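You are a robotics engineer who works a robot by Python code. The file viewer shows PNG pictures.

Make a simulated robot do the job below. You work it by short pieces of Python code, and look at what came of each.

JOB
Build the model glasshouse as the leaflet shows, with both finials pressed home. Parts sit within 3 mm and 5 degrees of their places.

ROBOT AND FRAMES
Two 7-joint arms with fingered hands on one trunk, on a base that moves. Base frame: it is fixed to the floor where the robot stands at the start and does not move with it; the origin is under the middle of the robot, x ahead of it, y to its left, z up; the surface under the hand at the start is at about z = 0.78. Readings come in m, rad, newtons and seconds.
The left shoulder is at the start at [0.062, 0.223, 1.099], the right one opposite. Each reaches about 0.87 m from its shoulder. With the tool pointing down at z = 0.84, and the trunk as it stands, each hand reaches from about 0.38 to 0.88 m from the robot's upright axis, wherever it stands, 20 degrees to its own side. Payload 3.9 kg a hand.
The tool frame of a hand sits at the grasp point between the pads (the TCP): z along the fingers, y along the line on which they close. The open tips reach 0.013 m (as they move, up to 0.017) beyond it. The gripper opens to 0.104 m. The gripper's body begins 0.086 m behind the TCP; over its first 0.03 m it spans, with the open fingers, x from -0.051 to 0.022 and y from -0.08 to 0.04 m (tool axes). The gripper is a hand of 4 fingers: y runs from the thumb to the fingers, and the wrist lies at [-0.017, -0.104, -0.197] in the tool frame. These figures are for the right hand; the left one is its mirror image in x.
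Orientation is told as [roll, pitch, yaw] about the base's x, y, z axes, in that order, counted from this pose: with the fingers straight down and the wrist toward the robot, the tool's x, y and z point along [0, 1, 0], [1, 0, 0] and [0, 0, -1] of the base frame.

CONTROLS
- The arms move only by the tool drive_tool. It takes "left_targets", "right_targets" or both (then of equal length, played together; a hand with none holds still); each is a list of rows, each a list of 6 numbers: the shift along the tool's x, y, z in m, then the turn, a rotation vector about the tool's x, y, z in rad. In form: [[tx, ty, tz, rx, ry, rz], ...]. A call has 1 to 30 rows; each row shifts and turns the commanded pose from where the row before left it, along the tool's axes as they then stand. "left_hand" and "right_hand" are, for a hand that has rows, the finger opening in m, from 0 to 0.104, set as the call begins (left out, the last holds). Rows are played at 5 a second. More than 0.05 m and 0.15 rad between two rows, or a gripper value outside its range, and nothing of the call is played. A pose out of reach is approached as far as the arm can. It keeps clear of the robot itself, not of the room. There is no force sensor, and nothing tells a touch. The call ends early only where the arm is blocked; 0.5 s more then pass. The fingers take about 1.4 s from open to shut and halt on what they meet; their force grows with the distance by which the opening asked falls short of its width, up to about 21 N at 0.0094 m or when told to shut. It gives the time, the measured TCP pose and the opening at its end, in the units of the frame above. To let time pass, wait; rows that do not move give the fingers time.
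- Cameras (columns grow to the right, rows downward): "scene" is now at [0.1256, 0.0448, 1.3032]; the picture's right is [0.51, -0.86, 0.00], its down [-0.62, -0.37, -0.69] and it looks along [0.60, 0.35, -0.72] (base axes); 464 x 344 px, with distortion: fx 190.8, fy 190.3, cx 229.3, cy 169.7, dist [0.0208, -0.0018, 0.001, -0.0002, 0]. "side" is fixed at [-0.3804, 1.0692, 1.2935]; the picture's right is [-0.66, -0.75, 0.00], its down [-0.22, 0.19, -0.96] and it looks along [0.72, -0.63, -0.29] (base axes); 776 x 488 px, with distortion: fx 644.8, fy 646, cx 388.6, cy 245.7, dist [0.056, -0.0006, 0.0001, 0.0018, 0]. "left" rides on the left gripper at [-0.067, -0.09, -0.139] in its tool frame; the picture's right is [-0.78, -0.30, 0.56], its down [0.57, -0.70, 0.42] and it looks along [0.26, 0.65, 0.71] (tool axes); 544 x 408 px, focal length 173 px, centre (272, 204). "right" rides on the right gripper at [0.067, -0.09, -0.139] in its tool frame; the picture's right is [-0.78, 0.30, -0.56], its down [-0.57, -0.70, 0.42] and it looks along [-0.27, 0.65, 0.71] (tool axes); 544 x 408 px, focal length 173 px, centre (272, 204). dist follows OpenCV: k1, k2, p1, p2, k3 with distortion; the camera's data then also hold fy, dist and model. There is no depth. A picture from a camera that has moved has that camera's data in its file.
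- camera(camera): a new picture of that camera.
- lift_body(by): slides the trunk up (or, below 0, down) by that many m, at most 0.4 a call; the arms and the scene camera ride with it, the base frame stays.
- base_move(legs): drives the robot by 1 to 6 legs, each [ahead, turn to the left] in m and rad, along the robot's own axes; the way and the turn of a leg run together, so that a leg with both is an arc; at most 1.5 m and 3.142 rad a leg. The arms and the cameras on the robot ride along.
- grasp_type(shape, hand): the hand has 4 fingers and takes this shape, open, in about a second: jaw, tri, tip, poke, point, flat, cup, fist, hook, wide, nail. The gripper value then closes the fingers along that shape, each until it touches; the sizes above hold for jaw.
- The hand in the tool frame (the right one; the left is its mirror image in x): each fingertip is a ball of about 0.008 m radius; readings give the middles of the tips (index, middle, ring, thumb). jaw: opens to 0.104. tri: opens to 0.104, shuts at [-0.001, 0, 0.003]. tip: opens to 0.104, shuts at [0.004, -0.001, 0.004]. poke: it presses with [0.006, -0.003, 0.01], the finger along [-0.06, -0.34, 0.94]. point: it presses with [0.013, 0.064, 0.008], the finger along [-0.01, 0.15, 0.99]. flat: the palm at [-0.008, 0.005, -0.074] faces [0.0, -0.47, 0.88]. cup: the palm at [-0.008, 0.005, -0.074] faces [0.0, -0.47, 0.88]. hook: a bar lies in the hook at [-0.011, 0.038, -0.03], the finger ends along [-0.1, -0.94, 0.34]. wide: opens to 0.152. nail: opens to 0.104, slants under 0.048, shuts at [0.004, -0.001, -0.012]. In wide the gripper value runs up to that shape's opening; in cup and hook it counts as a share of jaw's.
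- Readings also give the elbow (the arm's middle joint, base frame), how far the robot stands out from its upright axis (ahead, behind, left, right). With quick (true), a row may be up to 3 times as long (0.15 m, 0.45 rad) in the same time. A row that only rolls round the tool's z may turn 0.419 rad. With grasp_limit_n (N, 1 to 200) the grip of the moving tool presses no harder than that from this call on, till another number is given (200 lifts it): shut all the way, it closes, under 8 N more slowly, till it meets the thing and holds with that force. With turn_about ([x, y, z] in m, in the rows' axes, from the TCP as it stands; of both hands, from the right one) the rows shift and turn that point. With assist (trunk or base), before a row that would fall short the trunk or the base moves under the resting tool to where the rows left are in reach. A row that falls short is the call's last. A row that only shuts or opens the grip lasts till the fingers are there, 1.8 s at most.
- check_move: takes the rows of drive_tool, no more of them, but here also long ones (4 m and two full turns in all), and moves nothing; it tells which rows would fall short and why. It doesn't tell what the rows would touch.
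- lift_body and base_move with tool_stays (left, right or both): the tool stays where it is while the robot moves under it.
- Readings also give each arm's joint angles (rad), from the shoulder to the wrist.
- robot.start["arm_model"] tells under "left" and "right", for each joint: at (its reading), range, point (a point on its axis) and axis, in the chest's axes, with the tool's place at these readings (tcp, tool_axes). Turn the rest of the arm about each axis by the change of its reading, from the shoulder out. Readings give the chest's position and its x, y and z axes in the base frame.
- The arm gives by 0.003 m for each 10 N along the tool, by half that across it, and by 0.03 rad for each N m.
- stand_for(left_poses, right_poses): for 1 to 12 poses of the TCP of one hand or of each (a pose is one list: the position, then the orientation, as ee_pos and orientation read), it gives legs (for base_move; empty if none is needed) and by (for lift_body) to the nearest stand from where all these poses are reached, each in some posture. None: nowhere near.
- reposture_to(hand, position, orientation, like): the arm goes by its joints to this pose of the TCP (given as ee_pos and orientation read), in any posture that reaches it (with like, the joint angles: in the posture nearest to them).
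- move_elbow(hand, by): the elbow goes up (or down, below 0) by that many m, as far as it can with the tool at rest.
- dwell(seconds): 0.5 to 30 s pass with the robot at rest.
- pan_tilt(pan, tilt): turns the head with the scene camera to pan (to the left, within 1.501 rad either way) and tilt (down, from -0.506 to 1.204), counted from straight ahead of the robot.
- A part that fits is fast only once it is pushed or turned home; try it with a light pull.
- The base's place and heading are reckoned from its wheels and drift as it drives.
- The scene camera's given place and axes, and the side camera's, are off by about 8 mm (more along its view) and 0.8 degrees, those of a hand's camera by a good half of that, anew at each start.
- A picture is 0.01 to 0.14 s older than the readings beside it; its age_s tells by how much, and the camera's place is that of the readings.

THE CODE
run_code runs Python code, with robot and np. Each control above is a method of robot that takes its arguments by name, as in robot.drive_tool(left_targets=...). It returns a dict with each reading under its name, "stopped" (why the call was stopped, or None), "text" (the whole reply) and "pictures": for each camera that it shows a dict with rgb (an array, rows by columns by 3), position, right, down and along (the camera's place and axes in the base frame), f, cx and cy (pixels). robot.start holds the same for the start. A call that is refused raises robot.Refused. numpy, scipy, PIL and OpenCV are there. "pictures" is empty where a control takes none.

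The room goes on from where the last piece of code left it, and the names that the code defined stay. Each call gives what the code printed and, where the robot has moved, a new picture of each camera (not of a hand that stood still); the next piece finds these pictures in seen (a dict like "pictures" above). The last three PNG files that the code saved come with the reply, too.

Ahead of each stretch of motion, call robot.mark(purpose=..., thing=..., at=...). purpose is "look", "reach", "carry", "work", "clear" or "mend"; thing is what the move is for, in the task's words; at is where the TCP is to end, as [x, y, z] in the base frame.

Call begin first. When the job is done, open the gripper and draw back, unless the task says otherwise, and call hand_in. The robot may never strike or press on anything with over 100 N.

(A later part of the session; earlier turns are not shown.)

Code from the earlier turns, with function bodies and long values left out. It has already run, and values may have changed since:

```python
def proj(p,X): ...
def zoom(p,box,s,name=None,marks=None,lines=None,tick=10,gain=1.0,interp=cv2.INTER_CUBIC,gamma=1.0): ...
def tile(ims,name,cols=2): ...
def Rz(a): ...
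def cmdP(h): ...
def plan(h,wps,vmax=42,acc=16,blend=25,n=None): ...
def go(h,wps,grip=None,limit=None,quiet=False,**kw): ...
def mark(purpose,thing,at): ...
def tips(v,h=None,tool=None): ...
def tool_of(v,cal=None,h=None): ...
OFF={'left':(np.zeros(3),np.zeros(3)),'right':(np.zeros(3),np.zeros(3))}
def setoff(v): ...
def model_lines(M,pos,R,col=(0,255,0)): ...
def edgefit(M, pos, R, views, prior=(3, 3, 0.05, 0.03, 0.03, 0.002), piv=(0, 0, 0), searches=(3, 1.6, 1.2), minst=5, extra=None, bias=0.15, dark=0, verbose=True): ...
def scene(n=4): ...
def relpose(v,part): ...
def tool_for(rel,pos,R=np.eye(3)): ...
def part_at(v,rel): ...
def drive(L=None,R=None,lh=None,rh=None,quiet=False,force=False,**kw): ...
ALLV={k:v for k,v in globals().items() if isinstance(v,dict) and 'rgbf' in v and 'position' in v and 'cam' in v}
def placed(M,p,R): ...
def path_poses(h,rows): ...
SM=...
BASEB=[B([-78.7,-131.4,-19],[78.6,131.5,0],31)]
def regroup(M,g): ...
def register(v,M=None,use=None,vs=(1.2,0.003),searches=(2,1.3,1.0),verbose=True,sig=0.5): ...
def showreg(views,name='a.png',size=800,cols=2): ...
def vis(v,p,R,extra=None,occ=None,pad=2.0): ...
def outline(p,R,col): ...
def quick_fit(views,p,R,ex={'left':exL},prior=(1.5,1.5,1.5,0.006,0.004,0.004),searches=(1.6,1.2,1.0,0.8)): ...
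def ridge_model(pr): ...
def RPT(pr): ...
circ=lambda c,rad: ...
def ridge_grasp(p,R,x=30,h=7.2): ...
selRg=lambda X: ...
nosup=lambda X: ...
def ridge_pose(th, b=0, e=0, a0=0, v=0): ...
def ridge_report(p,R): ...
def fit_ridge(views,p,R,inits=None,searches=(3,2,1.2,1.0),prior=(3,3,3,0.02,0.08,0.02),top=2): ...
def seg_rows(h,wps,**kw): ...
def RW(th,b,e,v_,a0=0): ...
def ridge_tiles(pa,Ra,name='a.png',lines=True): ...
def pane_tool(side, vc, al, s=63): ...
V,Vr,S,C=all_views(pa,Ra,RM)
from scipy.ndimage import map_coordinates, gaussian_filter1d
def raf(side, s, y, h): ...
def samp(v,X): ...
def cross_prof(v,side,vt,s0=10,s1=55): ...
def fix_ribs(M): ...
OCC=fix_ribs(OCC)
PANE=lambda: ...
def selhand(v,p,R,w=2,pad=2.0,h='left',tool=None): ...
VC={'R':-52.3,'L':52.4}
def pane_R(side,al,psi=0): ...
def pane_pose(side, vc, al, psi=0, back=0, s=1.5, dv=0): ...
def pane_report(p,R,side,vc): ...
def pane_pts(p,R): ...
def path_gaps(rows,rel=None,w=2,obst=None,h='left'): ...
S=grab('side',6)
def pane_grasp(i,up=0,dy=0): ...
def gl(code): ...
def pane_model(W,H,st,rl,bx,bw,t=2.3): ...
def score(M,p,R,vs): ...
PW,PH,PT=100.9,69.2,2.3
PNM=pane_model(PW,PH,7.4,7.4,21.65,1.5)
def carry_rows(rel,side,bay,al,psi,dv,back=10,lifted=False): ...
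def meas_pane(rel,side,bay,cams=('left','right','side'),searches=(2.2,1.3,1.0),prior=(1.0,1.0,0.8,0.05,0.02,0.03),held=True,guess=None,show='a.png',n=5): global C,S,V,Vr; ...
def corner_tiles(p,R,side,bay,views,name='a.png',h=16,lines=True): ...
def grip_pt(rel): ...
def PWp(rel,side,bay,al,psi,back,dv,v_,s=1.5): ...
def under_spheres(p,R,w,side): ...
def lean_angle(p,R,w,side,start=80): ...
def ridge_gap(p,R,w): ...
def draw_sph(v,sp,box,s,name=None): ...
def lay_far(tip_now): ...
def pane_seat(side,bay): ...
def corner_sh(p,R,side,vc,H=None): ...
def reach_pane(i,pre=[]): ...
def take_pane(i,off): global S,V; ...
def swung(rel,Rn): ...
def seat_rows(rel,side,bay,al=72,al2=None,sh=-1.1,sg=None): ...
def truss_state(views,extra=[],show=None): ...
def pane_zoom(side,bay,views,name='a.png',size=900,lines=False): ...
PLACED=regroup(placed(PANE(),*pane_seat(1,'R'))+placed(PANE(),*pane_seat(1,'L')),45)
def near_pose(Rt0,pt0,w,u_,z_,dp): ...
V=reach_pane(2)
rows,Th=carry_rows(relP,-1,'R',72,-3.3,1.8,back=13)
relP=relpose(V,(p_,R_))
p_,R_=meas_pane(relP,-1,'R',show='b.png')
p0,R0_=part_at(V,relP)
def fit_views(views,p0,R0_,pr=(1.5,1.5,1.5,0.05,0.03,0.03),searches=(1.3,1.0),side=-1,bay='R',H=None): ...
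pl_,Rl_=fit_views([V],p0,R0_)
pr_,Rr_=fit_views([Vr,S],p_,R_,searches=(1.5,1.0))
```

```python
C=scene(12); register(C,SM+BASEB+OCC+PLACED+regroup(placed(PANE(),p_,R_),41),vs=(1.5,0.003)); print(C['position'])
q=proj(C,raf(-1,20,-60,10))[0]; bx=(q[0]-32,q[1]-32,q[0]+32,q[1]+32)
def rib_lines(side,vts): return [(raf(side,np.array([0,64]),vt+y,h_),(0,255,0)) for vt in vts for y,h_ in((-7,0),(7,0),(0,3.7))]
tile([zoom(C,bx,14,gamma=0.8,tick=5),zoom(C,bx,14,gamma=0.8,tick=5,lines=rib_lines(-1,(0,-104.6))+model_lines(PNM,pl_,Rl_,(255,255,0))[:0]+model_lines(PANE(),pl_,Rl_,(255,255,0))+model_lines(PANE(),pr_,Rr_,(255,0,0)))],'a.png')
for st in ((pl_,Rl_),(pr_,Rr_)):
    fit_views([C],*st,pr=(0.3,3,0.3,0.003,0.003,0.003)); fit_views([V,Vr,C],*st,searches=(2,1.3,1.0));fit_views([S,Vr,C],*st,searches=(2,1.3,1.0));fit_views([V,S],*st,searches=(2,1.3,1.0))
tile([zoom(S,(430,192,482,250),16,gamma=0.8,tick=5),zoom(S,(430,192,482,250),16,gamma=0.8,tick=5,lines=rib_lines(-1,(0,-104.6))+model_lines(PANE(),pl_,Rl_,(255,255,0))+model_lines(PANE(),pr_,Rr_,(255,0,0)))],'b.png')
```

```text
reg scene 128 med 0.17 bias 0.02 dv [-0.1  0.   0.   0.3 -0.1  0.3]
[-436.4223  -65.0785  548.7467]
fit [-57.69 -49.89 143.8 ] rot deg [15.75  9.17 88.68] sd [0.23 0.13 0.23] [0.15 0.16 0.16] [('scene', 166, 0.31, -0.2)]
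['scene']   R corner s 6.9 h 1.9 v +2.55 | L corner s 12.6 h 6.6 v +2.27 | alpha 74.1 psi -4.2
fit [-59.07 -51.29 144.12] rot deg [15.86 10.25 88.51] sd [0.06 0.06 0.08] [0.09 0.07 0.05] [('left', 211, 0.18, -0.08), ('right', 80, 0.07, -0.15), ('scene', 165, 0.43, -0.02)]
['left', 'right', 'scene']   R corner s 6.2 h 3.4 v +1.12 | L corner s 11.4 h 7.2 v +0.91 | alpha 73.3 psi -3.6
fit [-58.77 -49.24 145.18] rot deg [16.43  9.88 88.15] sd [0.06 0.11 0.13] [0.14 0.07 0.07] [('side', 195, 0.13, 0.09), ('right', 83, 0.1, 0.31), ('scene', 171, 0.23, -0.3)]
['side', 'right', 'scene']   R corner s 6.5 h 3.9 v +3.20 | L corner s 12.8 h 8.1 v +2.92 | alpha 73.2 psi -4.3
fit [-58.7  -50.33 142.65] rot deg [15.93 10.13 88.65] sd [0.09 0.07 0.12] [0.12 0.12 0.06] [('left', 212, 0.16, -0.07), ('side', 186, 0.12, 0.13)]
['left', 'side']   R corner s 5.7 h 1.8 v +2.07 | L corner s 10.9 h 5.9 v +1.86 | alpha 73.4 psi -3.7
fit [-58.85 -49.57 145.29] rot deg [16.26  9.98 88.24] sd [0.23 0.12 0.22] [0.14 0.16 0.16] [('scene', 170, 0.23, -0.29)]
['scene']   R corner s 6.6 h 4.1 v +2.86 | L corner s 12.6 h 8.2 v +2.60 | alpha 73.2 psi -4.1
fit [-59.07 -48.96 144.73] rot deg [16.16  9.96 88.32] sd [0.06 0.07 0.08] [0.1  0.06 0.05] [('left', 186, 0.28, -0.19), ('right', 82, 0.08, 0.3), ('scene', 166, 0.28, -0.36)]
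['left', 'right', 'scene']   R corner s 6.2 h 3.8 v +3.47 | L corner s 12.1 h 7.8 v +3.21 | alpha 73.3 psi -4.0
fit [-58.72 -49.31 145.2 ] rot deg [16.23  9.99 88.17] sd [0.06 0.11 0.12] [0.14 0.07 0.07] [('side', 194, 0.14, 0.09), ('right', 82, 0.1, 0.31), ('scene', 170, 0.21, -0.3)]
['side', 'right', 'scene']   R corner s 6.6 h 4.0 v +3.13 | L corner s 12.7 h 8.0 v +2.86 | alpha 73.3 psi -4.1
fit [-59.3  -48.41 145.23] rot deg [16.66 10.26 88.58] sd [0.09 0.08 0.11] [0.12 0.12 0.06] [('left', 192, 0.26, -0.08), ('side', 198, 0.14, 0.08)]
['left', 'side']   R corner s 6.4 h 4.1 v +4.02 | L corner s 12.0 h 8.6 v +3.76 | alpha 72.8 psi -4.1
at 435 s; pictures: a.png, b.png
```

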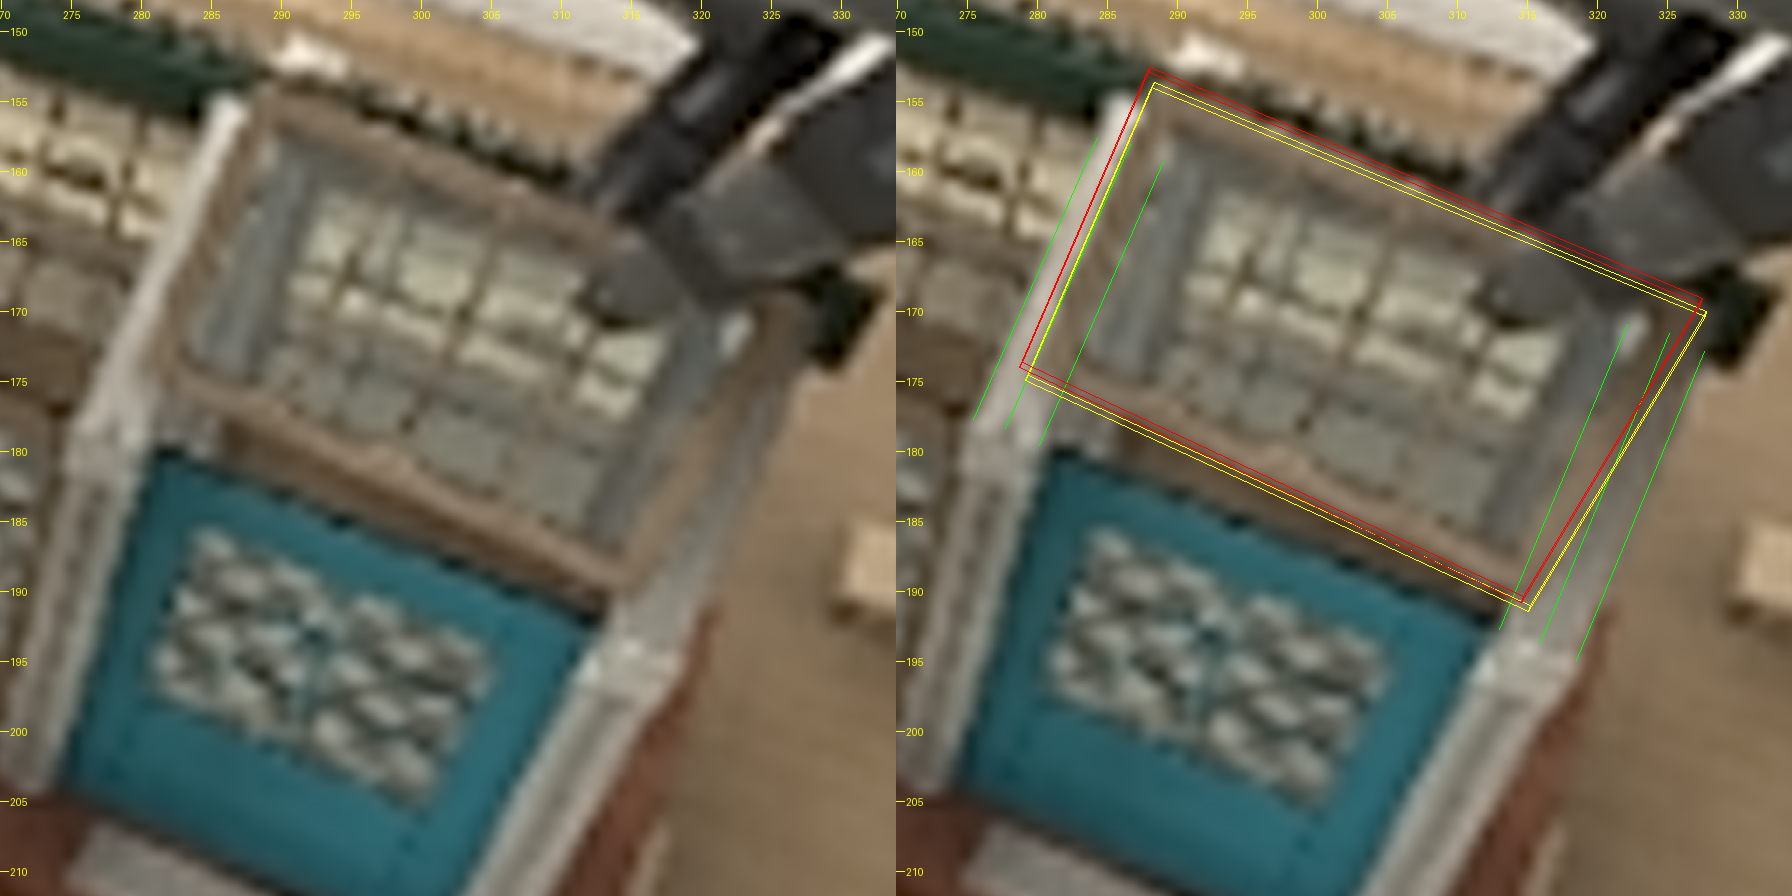

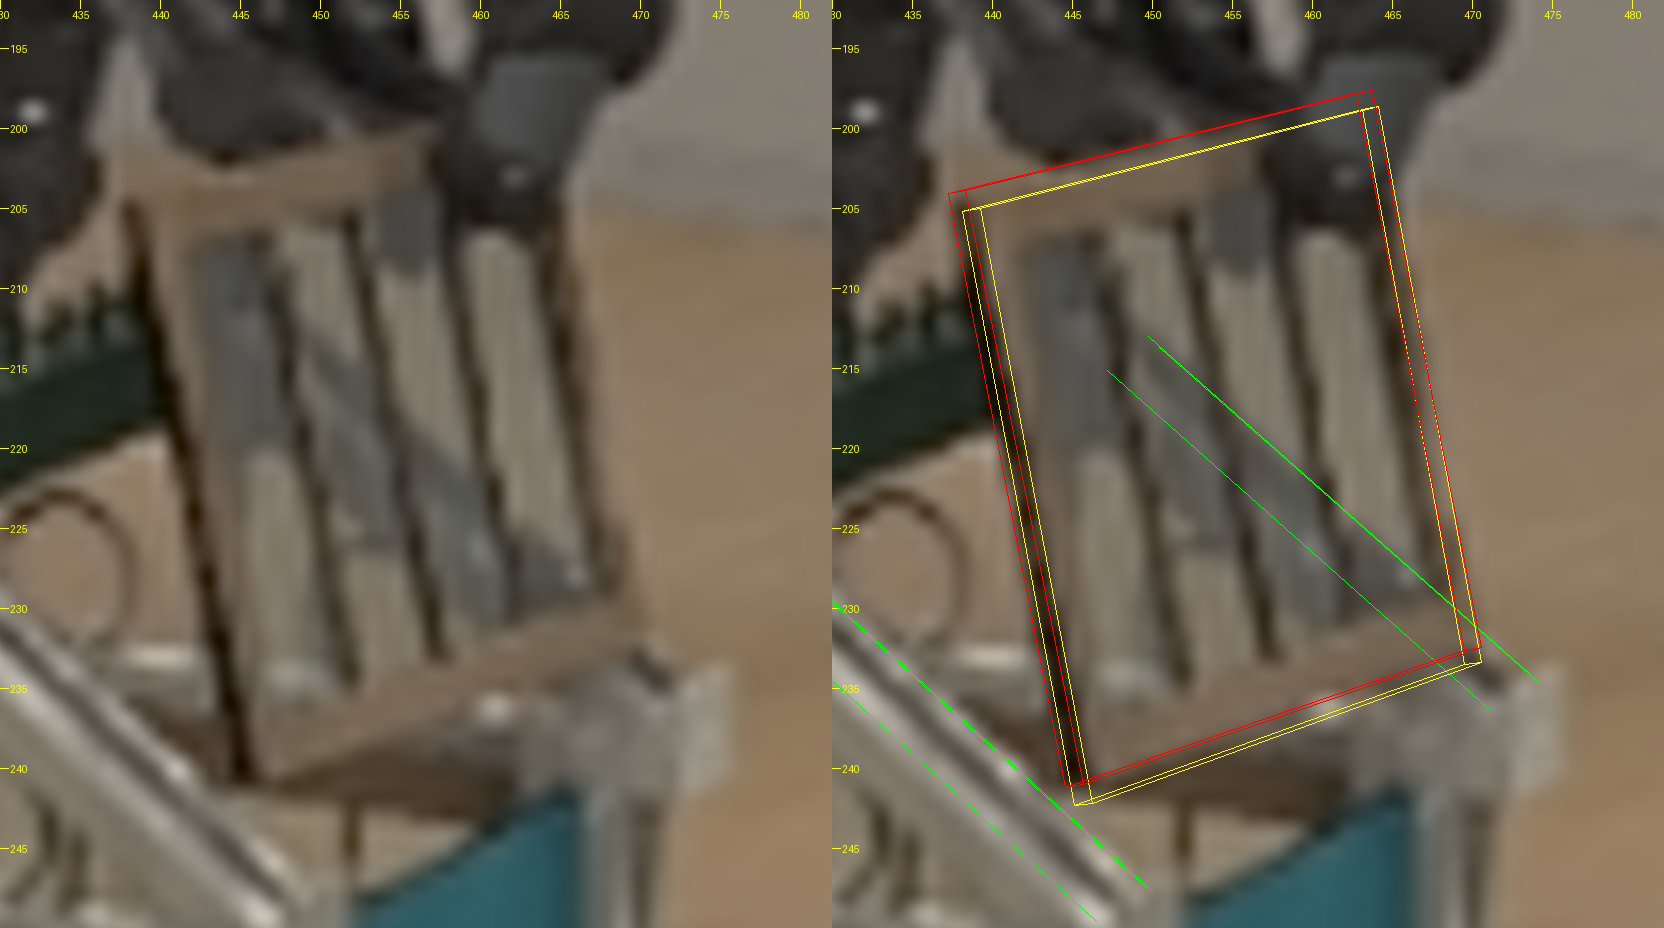

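```python
pe_,Re_=fit_views([S,Vr,C],pr_,Rr_); pe_=pe_+[0,-0.5,0]
pc,Rc=cmdP('left'); OFF['left']=(np.zeros(3),np.zeros(3)); relC=(Rc.T@(pe_-pc),Rc.T@Re_)
rows,wps=seat_rows(relC,-1,'R',al=73,sh=-0.5); print(len(rows),[np.round(w[0]-pc,1) for w in wps]); print(path_gaps(rows))
drive(L=rows)
pc,Rc=cmdP('left'); g0=(pc+Rc@relC[0],Rc@relC[1])
p_,R_=meas_pane(relP,-1,'R',guess=g0,cams=('left','right','side','scene'),show=None,prior=(1.5,1.5,1.5,0.05,0.03,0.03),n=8)
C=scene(10); register(C,SM+BASEB+OCC+PLACED+regroup(placed(PANE(),p_,R_),41),vs=(1.5,0.003),verbose=False)
pe_,Re_=fit_views([S,Vr,C],p_,R_,searches=(1.5,1.0)); pl_,Rl_=fit_views([V],*part_at(V,relP),pr=(0.5,0.5,0.5,0.05,0.03,0.03),searches=(2,1.3,1))
corner_tiles(pe_,Re_,-1,'R',(V,Vr,S),h=16,lines=False)
q=proj(C,raf(-1,20,-60,10))[0]; zoom(C,(q[0]-32,q[1]-32,q[0]+32,q[1]+32),14,'b.png',gamma=0.8,tick=5)
```

```text
fit [-58.71 -49.29 145.24] rot deg [16.14 10.01 88.2 ] sd [0.06 0.11 0.12] [0.13 0.07 0.07] [('side', 195, 0.14, 0.09), ('right', 84, 0.1, 0.32), ('scene', 168, 0.22, -0.3)]
['side', 'right', 'scene']   R corner s 6.7 h 4.1 v +3.13 | L corner s 12.7 h 7.9 v +2.88 | alpha 73.3 psi -4.0
11 [array([-2.1, -0. , -5.4]), array([-2.1, -3.1, -5.6]), array([-3. ,  1. , -7.9])]
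[(13, 0, 108), (11, 0, 108), (10, 0, 108), (10, 0, 107), (10, 0, 106), (10, 0, 106), (10, 0, 107), (9, 0, 108), (9, 0, 110), (9, 0, 111), (9, 0, 112)]
t 437.2 stopped None chest z 1.1648
  left cmd [-43.5 -79.9 197.3] read-cmd [-0.2 -0.9 -0.8] mrad [4. 1. 2.] grip 0.0 q [ 1.58  0.77 -1.36  1.97  1.23 -1.72  1.33]
  right cmd [ 120. -225.  135.] read-cmd [ 1.7 -1.5 -1.5] mrad [ 2.  4. -3.] grip 0.0222 q [ 1.3   0.88 -1.16  1.32  1.84 -1.   -0.55]
left tool [-44.2  -79.85 197.23] off [-0.69  0.08 -0.11] [6.1 0.6 3. ]
right tool [ 121.95 -224.64  134.38] off [ 1.95  0.36 -0.62] [ 1.7  2.3 -4.3]
left tool [-44.39 -80.17 196.73] off [-0.88 -0.24 -0.61] [ 8.4 -0.6  2.7]
 predicted   R corner s 1.0 h 0.2 v -1.00 | L corner s 1.0 h 0.2 v -1.00 | alpha 73.0 psi -0.0
fit [-62.89 -53.61 138.22] rot deg [14.94 14.02 88.66] sd [0.06 0.08 0.11] [0.13 0.06 0.07] [('left', 182, 0.28, -0.22), ('right', 75, 0.09, 0.64), ('side', 172, 0.16, 0.11), ('scene', 159, 0.35, 0.19)]
 measured    R corner s 1.7 h 2.4 v -1.31 | L corner s 3.0 h 2.6 v -1.32 | alpha 71.5 psi -0.7
fit [-63.77 -52.95 136.52] rot deg [15.24 14.01 88.6 ] sd [0.07 0.11 0.14] [0.15 0.07 0.08] [('side', 175, 0.13, 0.11), ('right', 78, 0.07, 0.45), ('scene', 158, 0.28, 0.18)]
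['side', 'right', 'scene']   R corner s -0.1 h 1.3 v -0.64 | L corner s 1.5 h 1.7 v -0.66 | alpha 71.3 psi -0.9
fit [-64.53 -54.32 134.04] rot deg [14.22 14.04 89.42] sd [0.19 0.22 0.44] [0.21 0.22 0.09] [('left', 185, 0.14, -0.13)]
['left']   R corner s -1.2 h -0.3 v -2.02 | L corner s -1.4 h 0.1 v -2.02 | alpha 72.0 psi -0.1
at 437 s; pictures: scene, left, side, a.png, b.png
```

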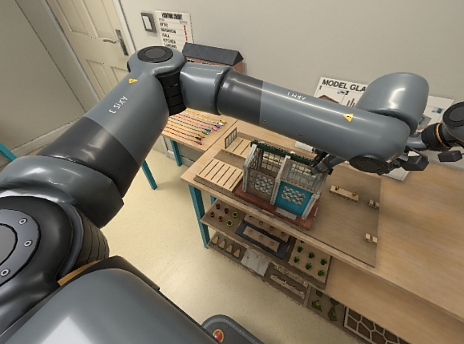

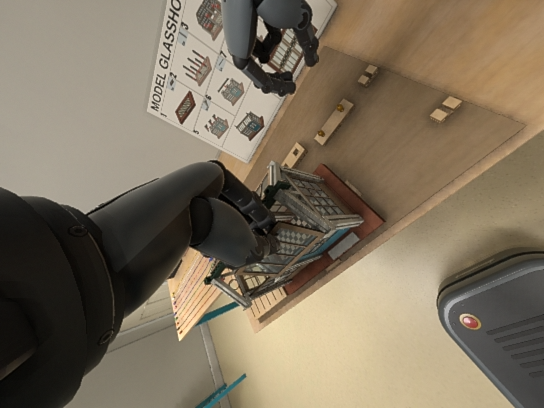

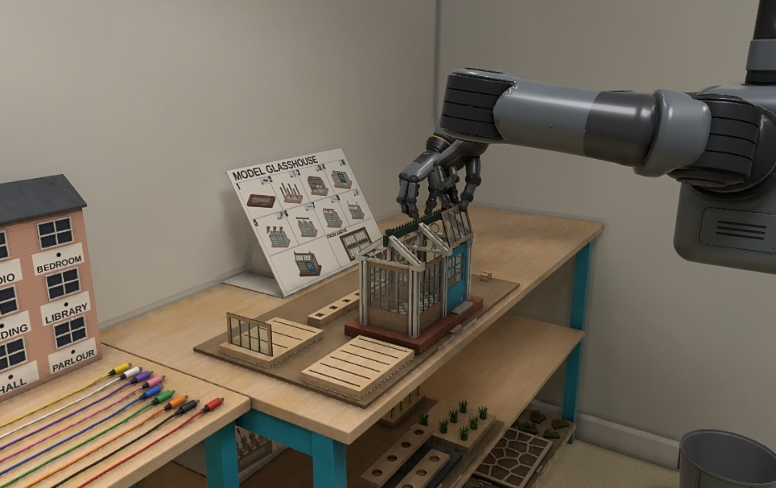

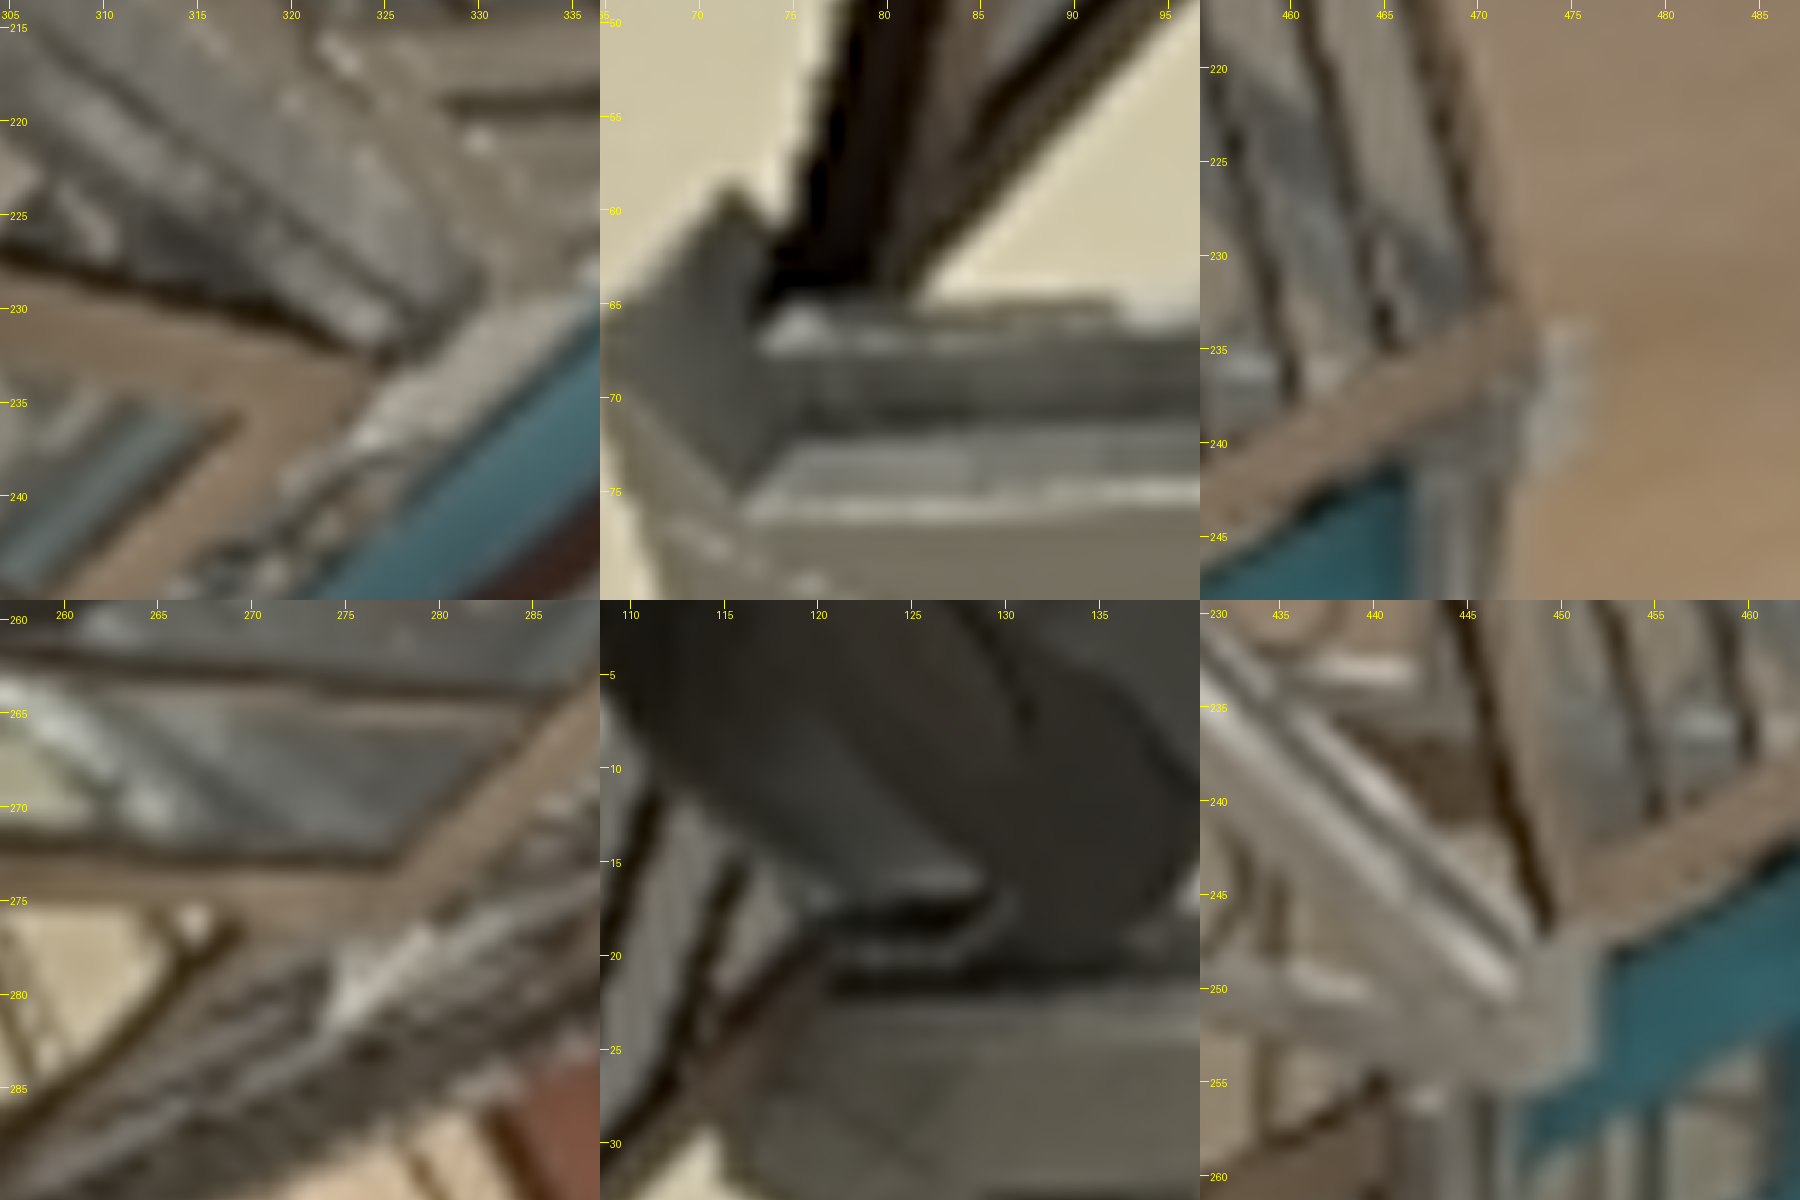

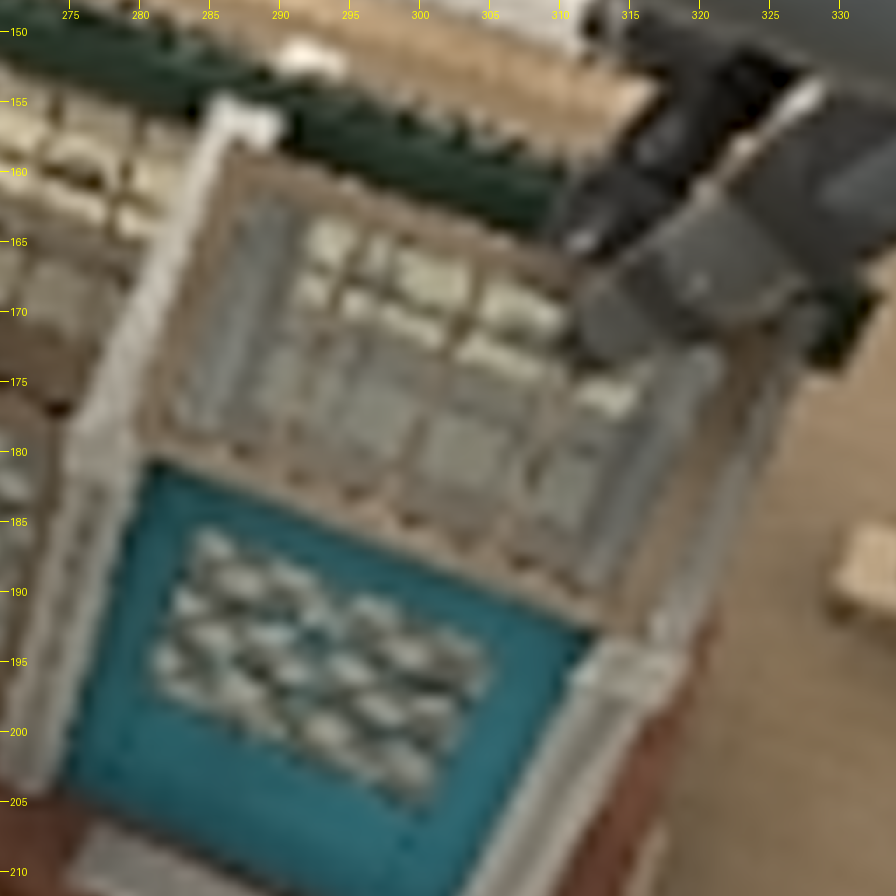

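```python
setoff(V); pt_,Rt_=tool_of(V); print(np.round(tips(V),1))
def lay_near(pt,Rt,w=12):
    pc,Rc=cmdP('left'); off=pt-pc; dR=Rt@Rc.T
    W=lambda u_,z_,dp,v_:(lambda a:(a[0]-off,dR.T@a[1],v_))(near_pose(Rt,pt,w,u_,z_,dp))
    wps=[W(-20,189.5,8,9),W(-11.5,192,10,3),W(-9,199.5,10,6),W(-14,232,8,20)]
    rows=[[0.]*6]+plan('left',wps,blend=[2,2,3],acc=5)
    print([(float(lean_angle(a+off,dR@b,w,-1)),float(round(ridge_gap(a+off,dR@b,w),1))) for a,b in path_poses('left',rows)]); return rows
rows=lay_near(pt_,Rt_); print(robot.check_move(left_targets=rows)['text'])
```

```text
left tool [-44.39 -80.17 196.73] off [-0.88 -0.24 -0.61] [ 8.4 -0.6  2.7]
[[-39.8 -86.  189.4]
 [-38.1 -68.3 195.5]
 [-31.5 -74.6 266.6]
 [-52.3 -79.9 197.1]]
[(66.0, 6.5), (65.75, 6.4), (64.5, 6.3), (63.0, 6.5), (61.25, 7.0), (59.0, 7.8), (57.25, 7.3), (56.0, 6.8), (54.5, 6.2), (52.25, 5.7), (33.5, 5.9), (33.5, 7.3), (33.5, 11.9), (33.5, 21.3), (33.5, 32.3), (33.5, 38.8), (33.5, 41.0)]
every row is in reach
left fingertips at the last pose, as now bent (base frame): [[0.469, 0.169, 1.045], [0.465, 0.185, 1.051], [0.464, 0.179, 1.123], [0.454, 0.171, 1.05]]
at 437 s; pictures: scene, side
```

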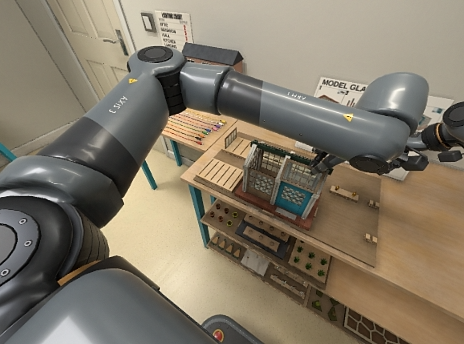

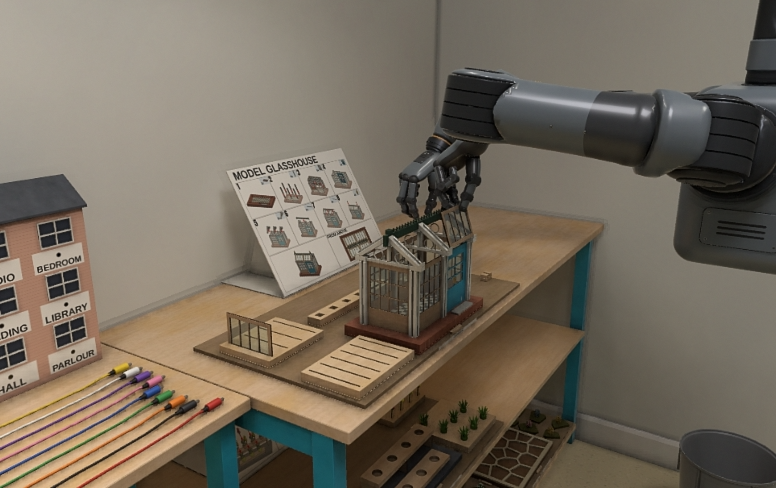

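```python
mark('clear','roof pane',path_poses('left',rows)[-1][0])
drive(L=rows,lh=12,quiet=True)
p_,R_=meas_pane(relP,-1,'R',guess=pane_seat(-1,'R'),held=False,cams=('left','right','side','scene'),prior=(1.5,1.5,1.5,0.03,0.03,0.03),show='b.png')
print(corner_sh(p_,R_,-1,VC['R']))
pane_zoom(-1,'R',(V,Vr,S),size=640)
```

```text
left tool [-27.53 -78.8  239.19] off [-0.78  1.13 -1.21] [2.7 0.6 1.7]
right tool [ 122.03 -224.6   134.22] off [ 2.03  0.4  -0.78] [ 1.8  2.6 -4. ]
left tool [-27.88 -78.58 238.08] off [-1.13  1.35 -2.32] [ 3.8 -2.   1.6]
 predicted   R corner s 0.2 h 1.2 v +0.00 | L corner s 0.2 h 1.2 v +0.00 | alpha 33.5 psi 0.0
fit [-65.23 -51.74 134.82] rot deg [43.57 42.44 82.8 ] sd [0.03 0.06 0.04] [0.05 0.05 0.06] [('left', 347, 0.21, -0.16), ('right', 337, 0.25, -0.19), ('side', 182, 0.22, 0.05), ('scene', 195, 0.32, -0.04)]
 measured    R corner s -1.8 h 0.3 v +0.57 | L corner s -1.1 h 1.6 v +0.56 | alpha 34.9 psi -0.4
bR(s-1.8 h0.3 v+0.6) bL(s-1.1 h1.6 v+0.6) tR(s67.4 h2.0 v+0.1) tL(s68.1 h3.3 v+0.1)
at 442 s; pictures: scene, left, side, b.png, a.png
```

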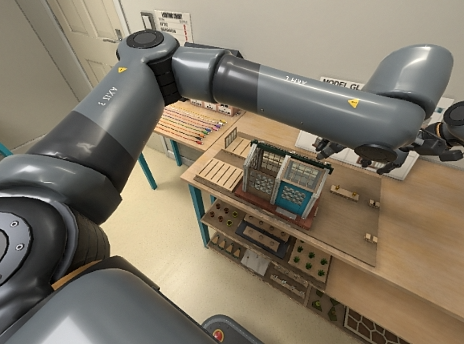

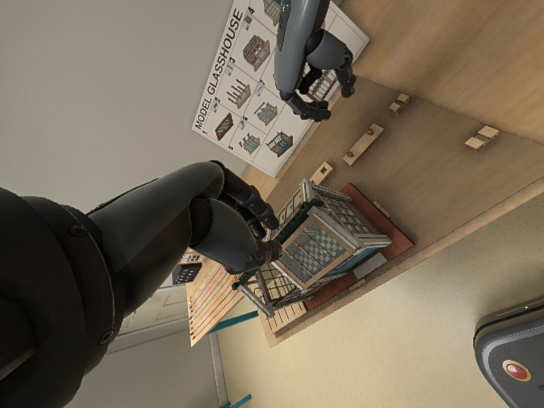

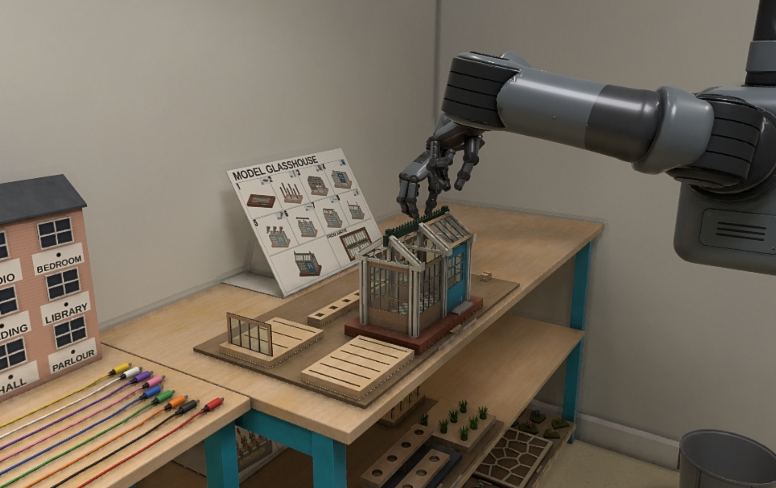

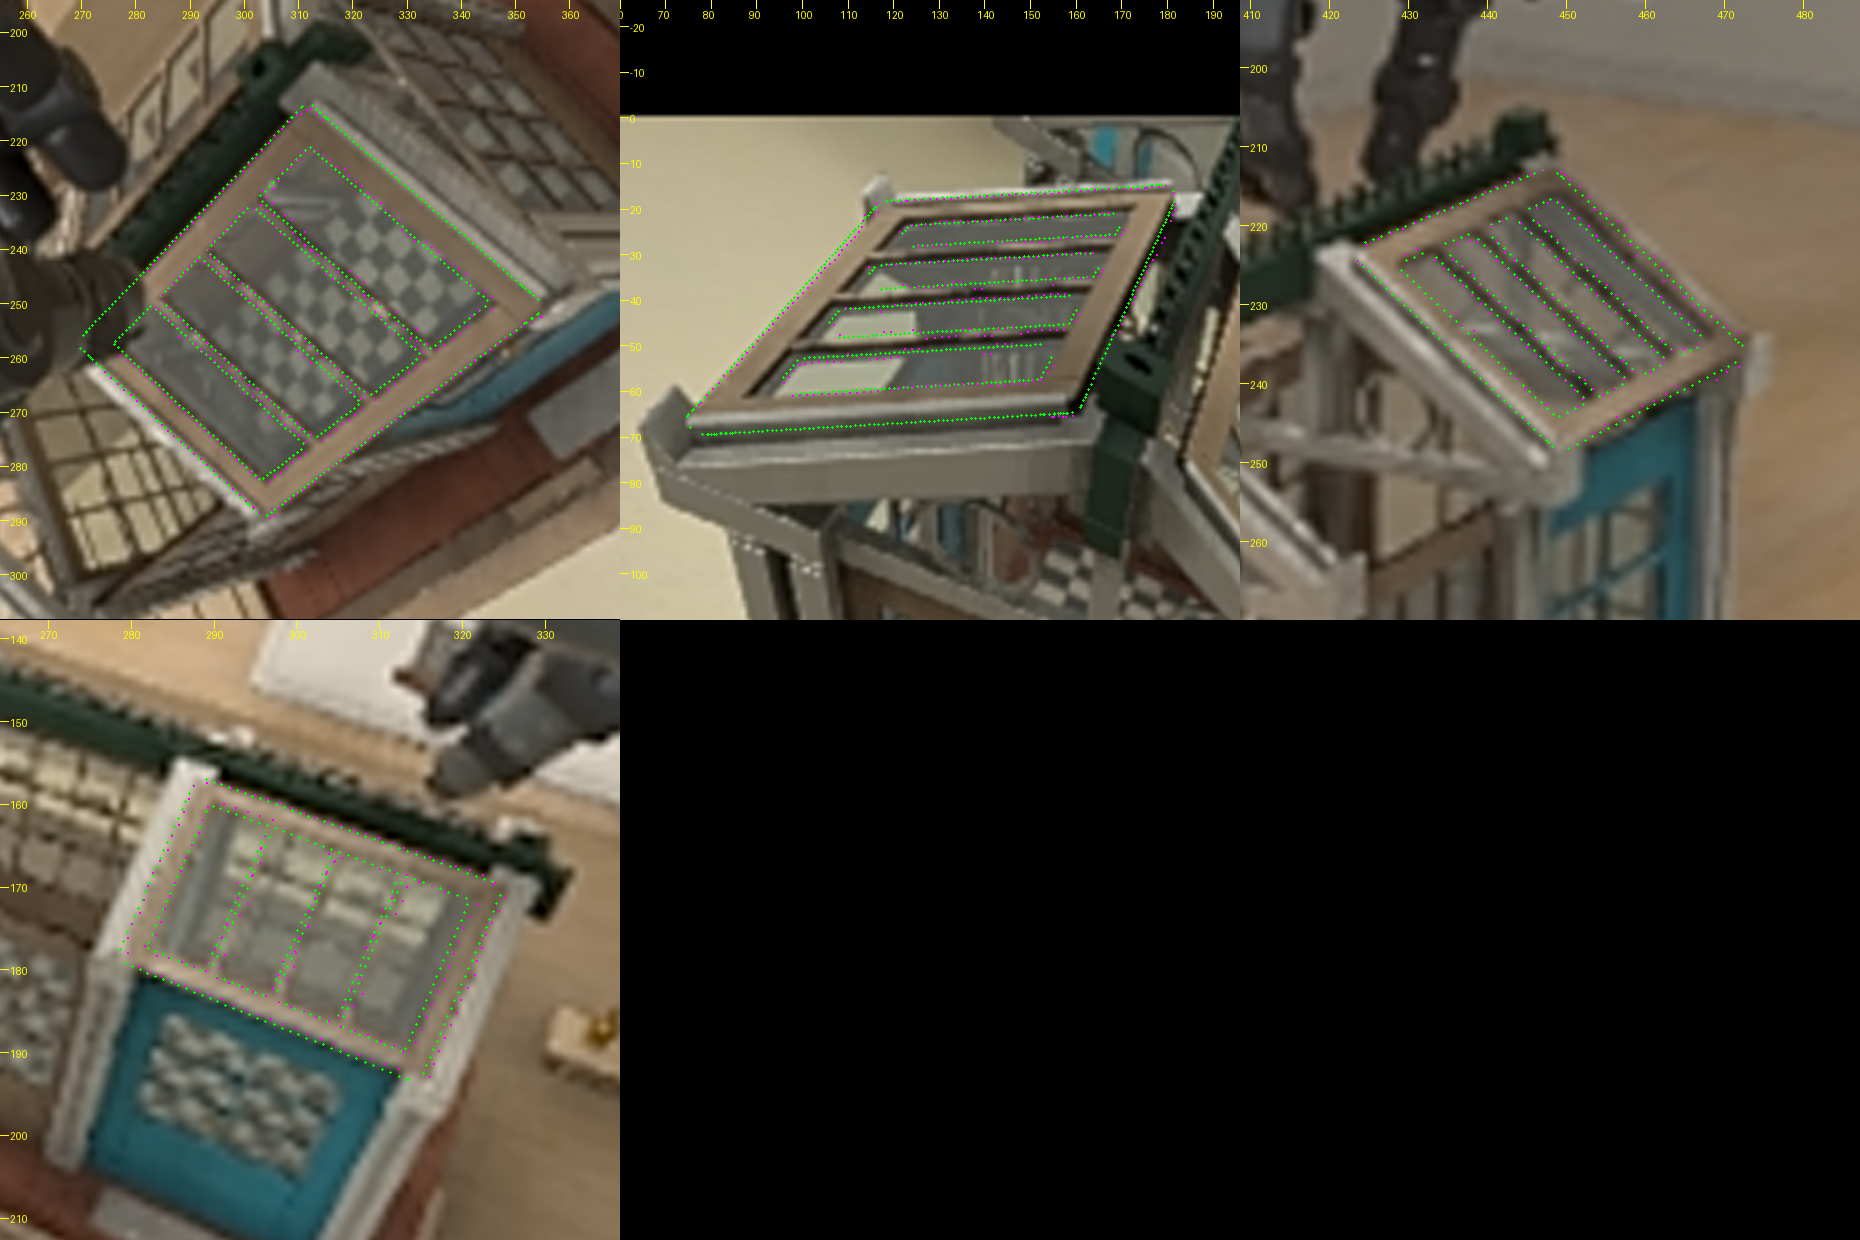

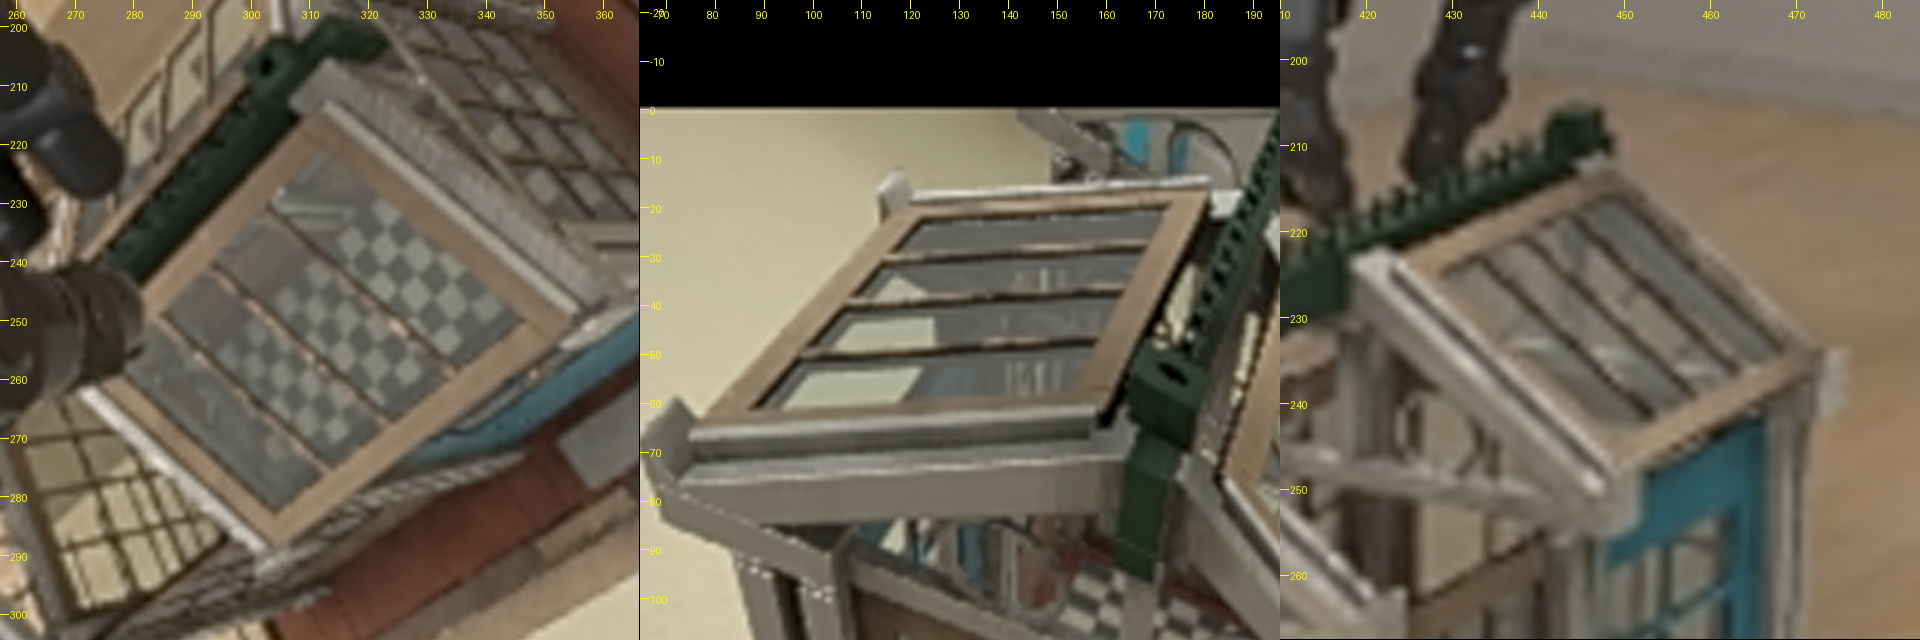

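```python
ALLV['VP7']=V; ALLV['VR24']=Vr; ALLV['SP7']=S
tile([zoom(S,(414,212,458,256),20,gamma=0.85,tick=5),zoom(Vr,(150,8,194,72),14,gamma=0.85,tick=5)],'a.png')
for v,vt in ((S,0),(Vr,0),(Vr,-104.6),(V,0),(V,-104.6)):
    for s0,s1 in ((8,25),(40,58)):
        hs,I,k=cross_prof(v,-1,vt,s0,s1); print(v['cam'],vt,s0,'k %.2f'%k,np.round(I[(hs>-3)&(hs<10)][::10]).astype(int).tolist())
```

```text
side 0 8 k 0.56 [134, 127, 116, 102, 88, 76, 70, 72, 83, 101, 123, 141, 153, 154, 148, 137, 126, 118, 114, 110, 106, 101, 93, 84, 77, 72]
side 0 40 k 0.56 [156, 160, 159, 150, 134, 114, 93, 76, 67, 69, 83, 103, 124, 140, 148, 145, 136, 124, 114, 107, 104, 103, 101, 99, 95, 92]
right 0 8 k -0.26 [75, 76, 85, 75, 41, 38, 75, 114, 127, 110, 77, 101, 174, 182, 147, 133, 133, 133, 133, 132, 131, 130, 129, 128, 127, 127]
right 0 40 k -0.26 [87, 84, 83, 87, 85, 65, 45, 67, 110, 129, 119, 90, 79, 119, 154, 117, 74, 66, 66, 63, 63, 68, 70, 69, 73, 78]
right -104.6 8 k -0.42 [116, 118, 120, 97, 60, 49, 57, 62, 63, 73, 108, 144, 150, 125, 98, 95, 100, 102, 107, 108, 109, 111, 112, 113, 115, 120]
right -104.6 40 k -0.42 [126, 99, 91, 95, 89, 64, 45, 46, 53, 57, 61, 78, 113, 136, 129, 99, 82, 84, 85, 79, 75, 75, 78, 82, 85, 89]
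left 0 8 k -1.10 [107, 101, 92, 83, 75, 74, 81, 96, 116, 136, 153, 163, 168, 168, 166, 162, 157, 149, 137, 123, 107, 93, 83, 77, 76, 77]
left 0 40 k -1.10 [111, 110, 106, 100, 92, 83, 78, 80, 89, 105, 124, 143, 157, 167, 173, 178, 182, 184, 183, 177, 164, 145, 123, 102, 87, 78]
left -104.6 8 k -2.44 [83, 91, 100, 110, 119, 126, 132, 136, 139, 140, 139, 138, 136, 132, 127, 121, 114, 108, 101, 95, 91, 88, 86, 86, 86, 87]
left -104.6 40 k -2.44 [66, 68, 73, 80, 88, 97, 106, 114, 120, 125, 128, 130, 130, 129, 127, 125, 121, 116, 110, 104, 97, 91, 86, 82, 80, 78]
at 442 s; pictures: a.png
```

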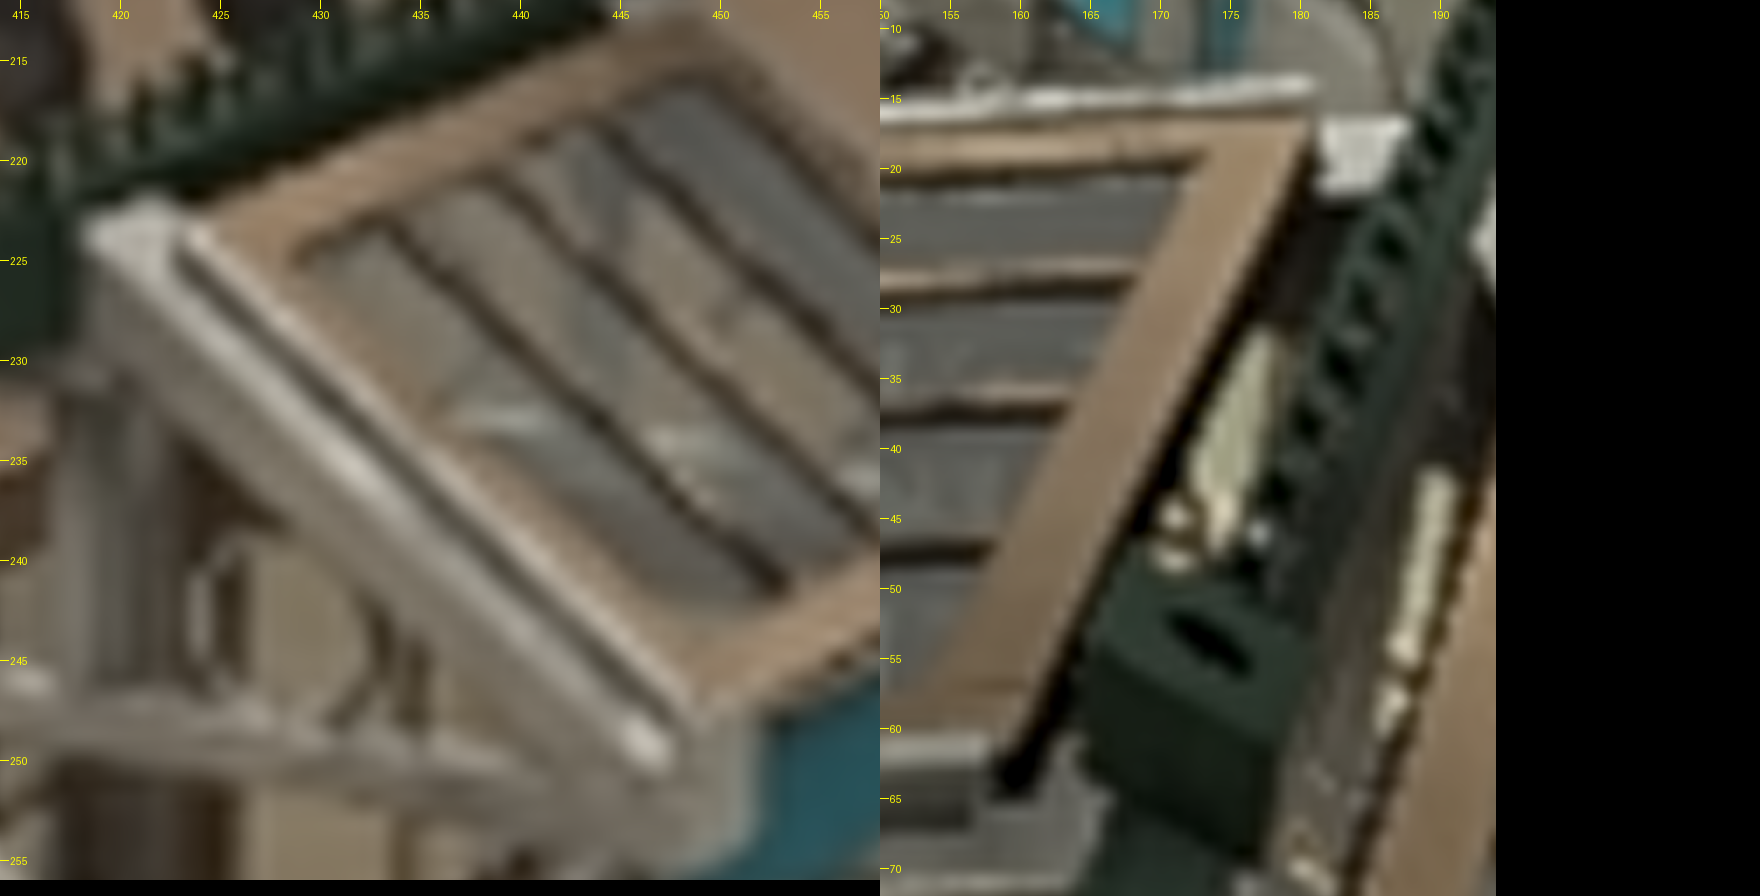

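```python
PLACED=regroup(placed(PANE(),*pane_seat(1,'R'))+placed(PANE(),*pane_seat(1,'L'))+placed(PANE(),*pane_seat(-1,'R')),45)
V=reach_pane(3)
```

```text
20 [41, 41, 44, 47, 50, 58, 62, 71, 73, 74, 82, 94, 99, 83, 70, 55, 40, 27, 14, 9]
left tool [135.39 288.64  61.81] off [-0.01  2.04 -0.29] [-3.3 -1.3 -4. ]
left tool [135.5  287.93  61.14] off [ 0.1   1.33 -0.96] [-3.   2.1 -3.9]
fit [164.65 288.45 -19.6 ] rot deg [-0.12 -0.   -0.3 ] sd [0.29 0.23 0.27] [0.2  0.11 0.12] [('left', 133, 0.07, -0.08)]
top [164.64 288.59  49.6 ]
[[129.1 271.6  54.7]
 [147.1 271.5  60.9]
 [143.8 294.9 122.6]
 [136.8 305.   58.4]]
at 446 s; pictures: scene, left, side, a.png
```

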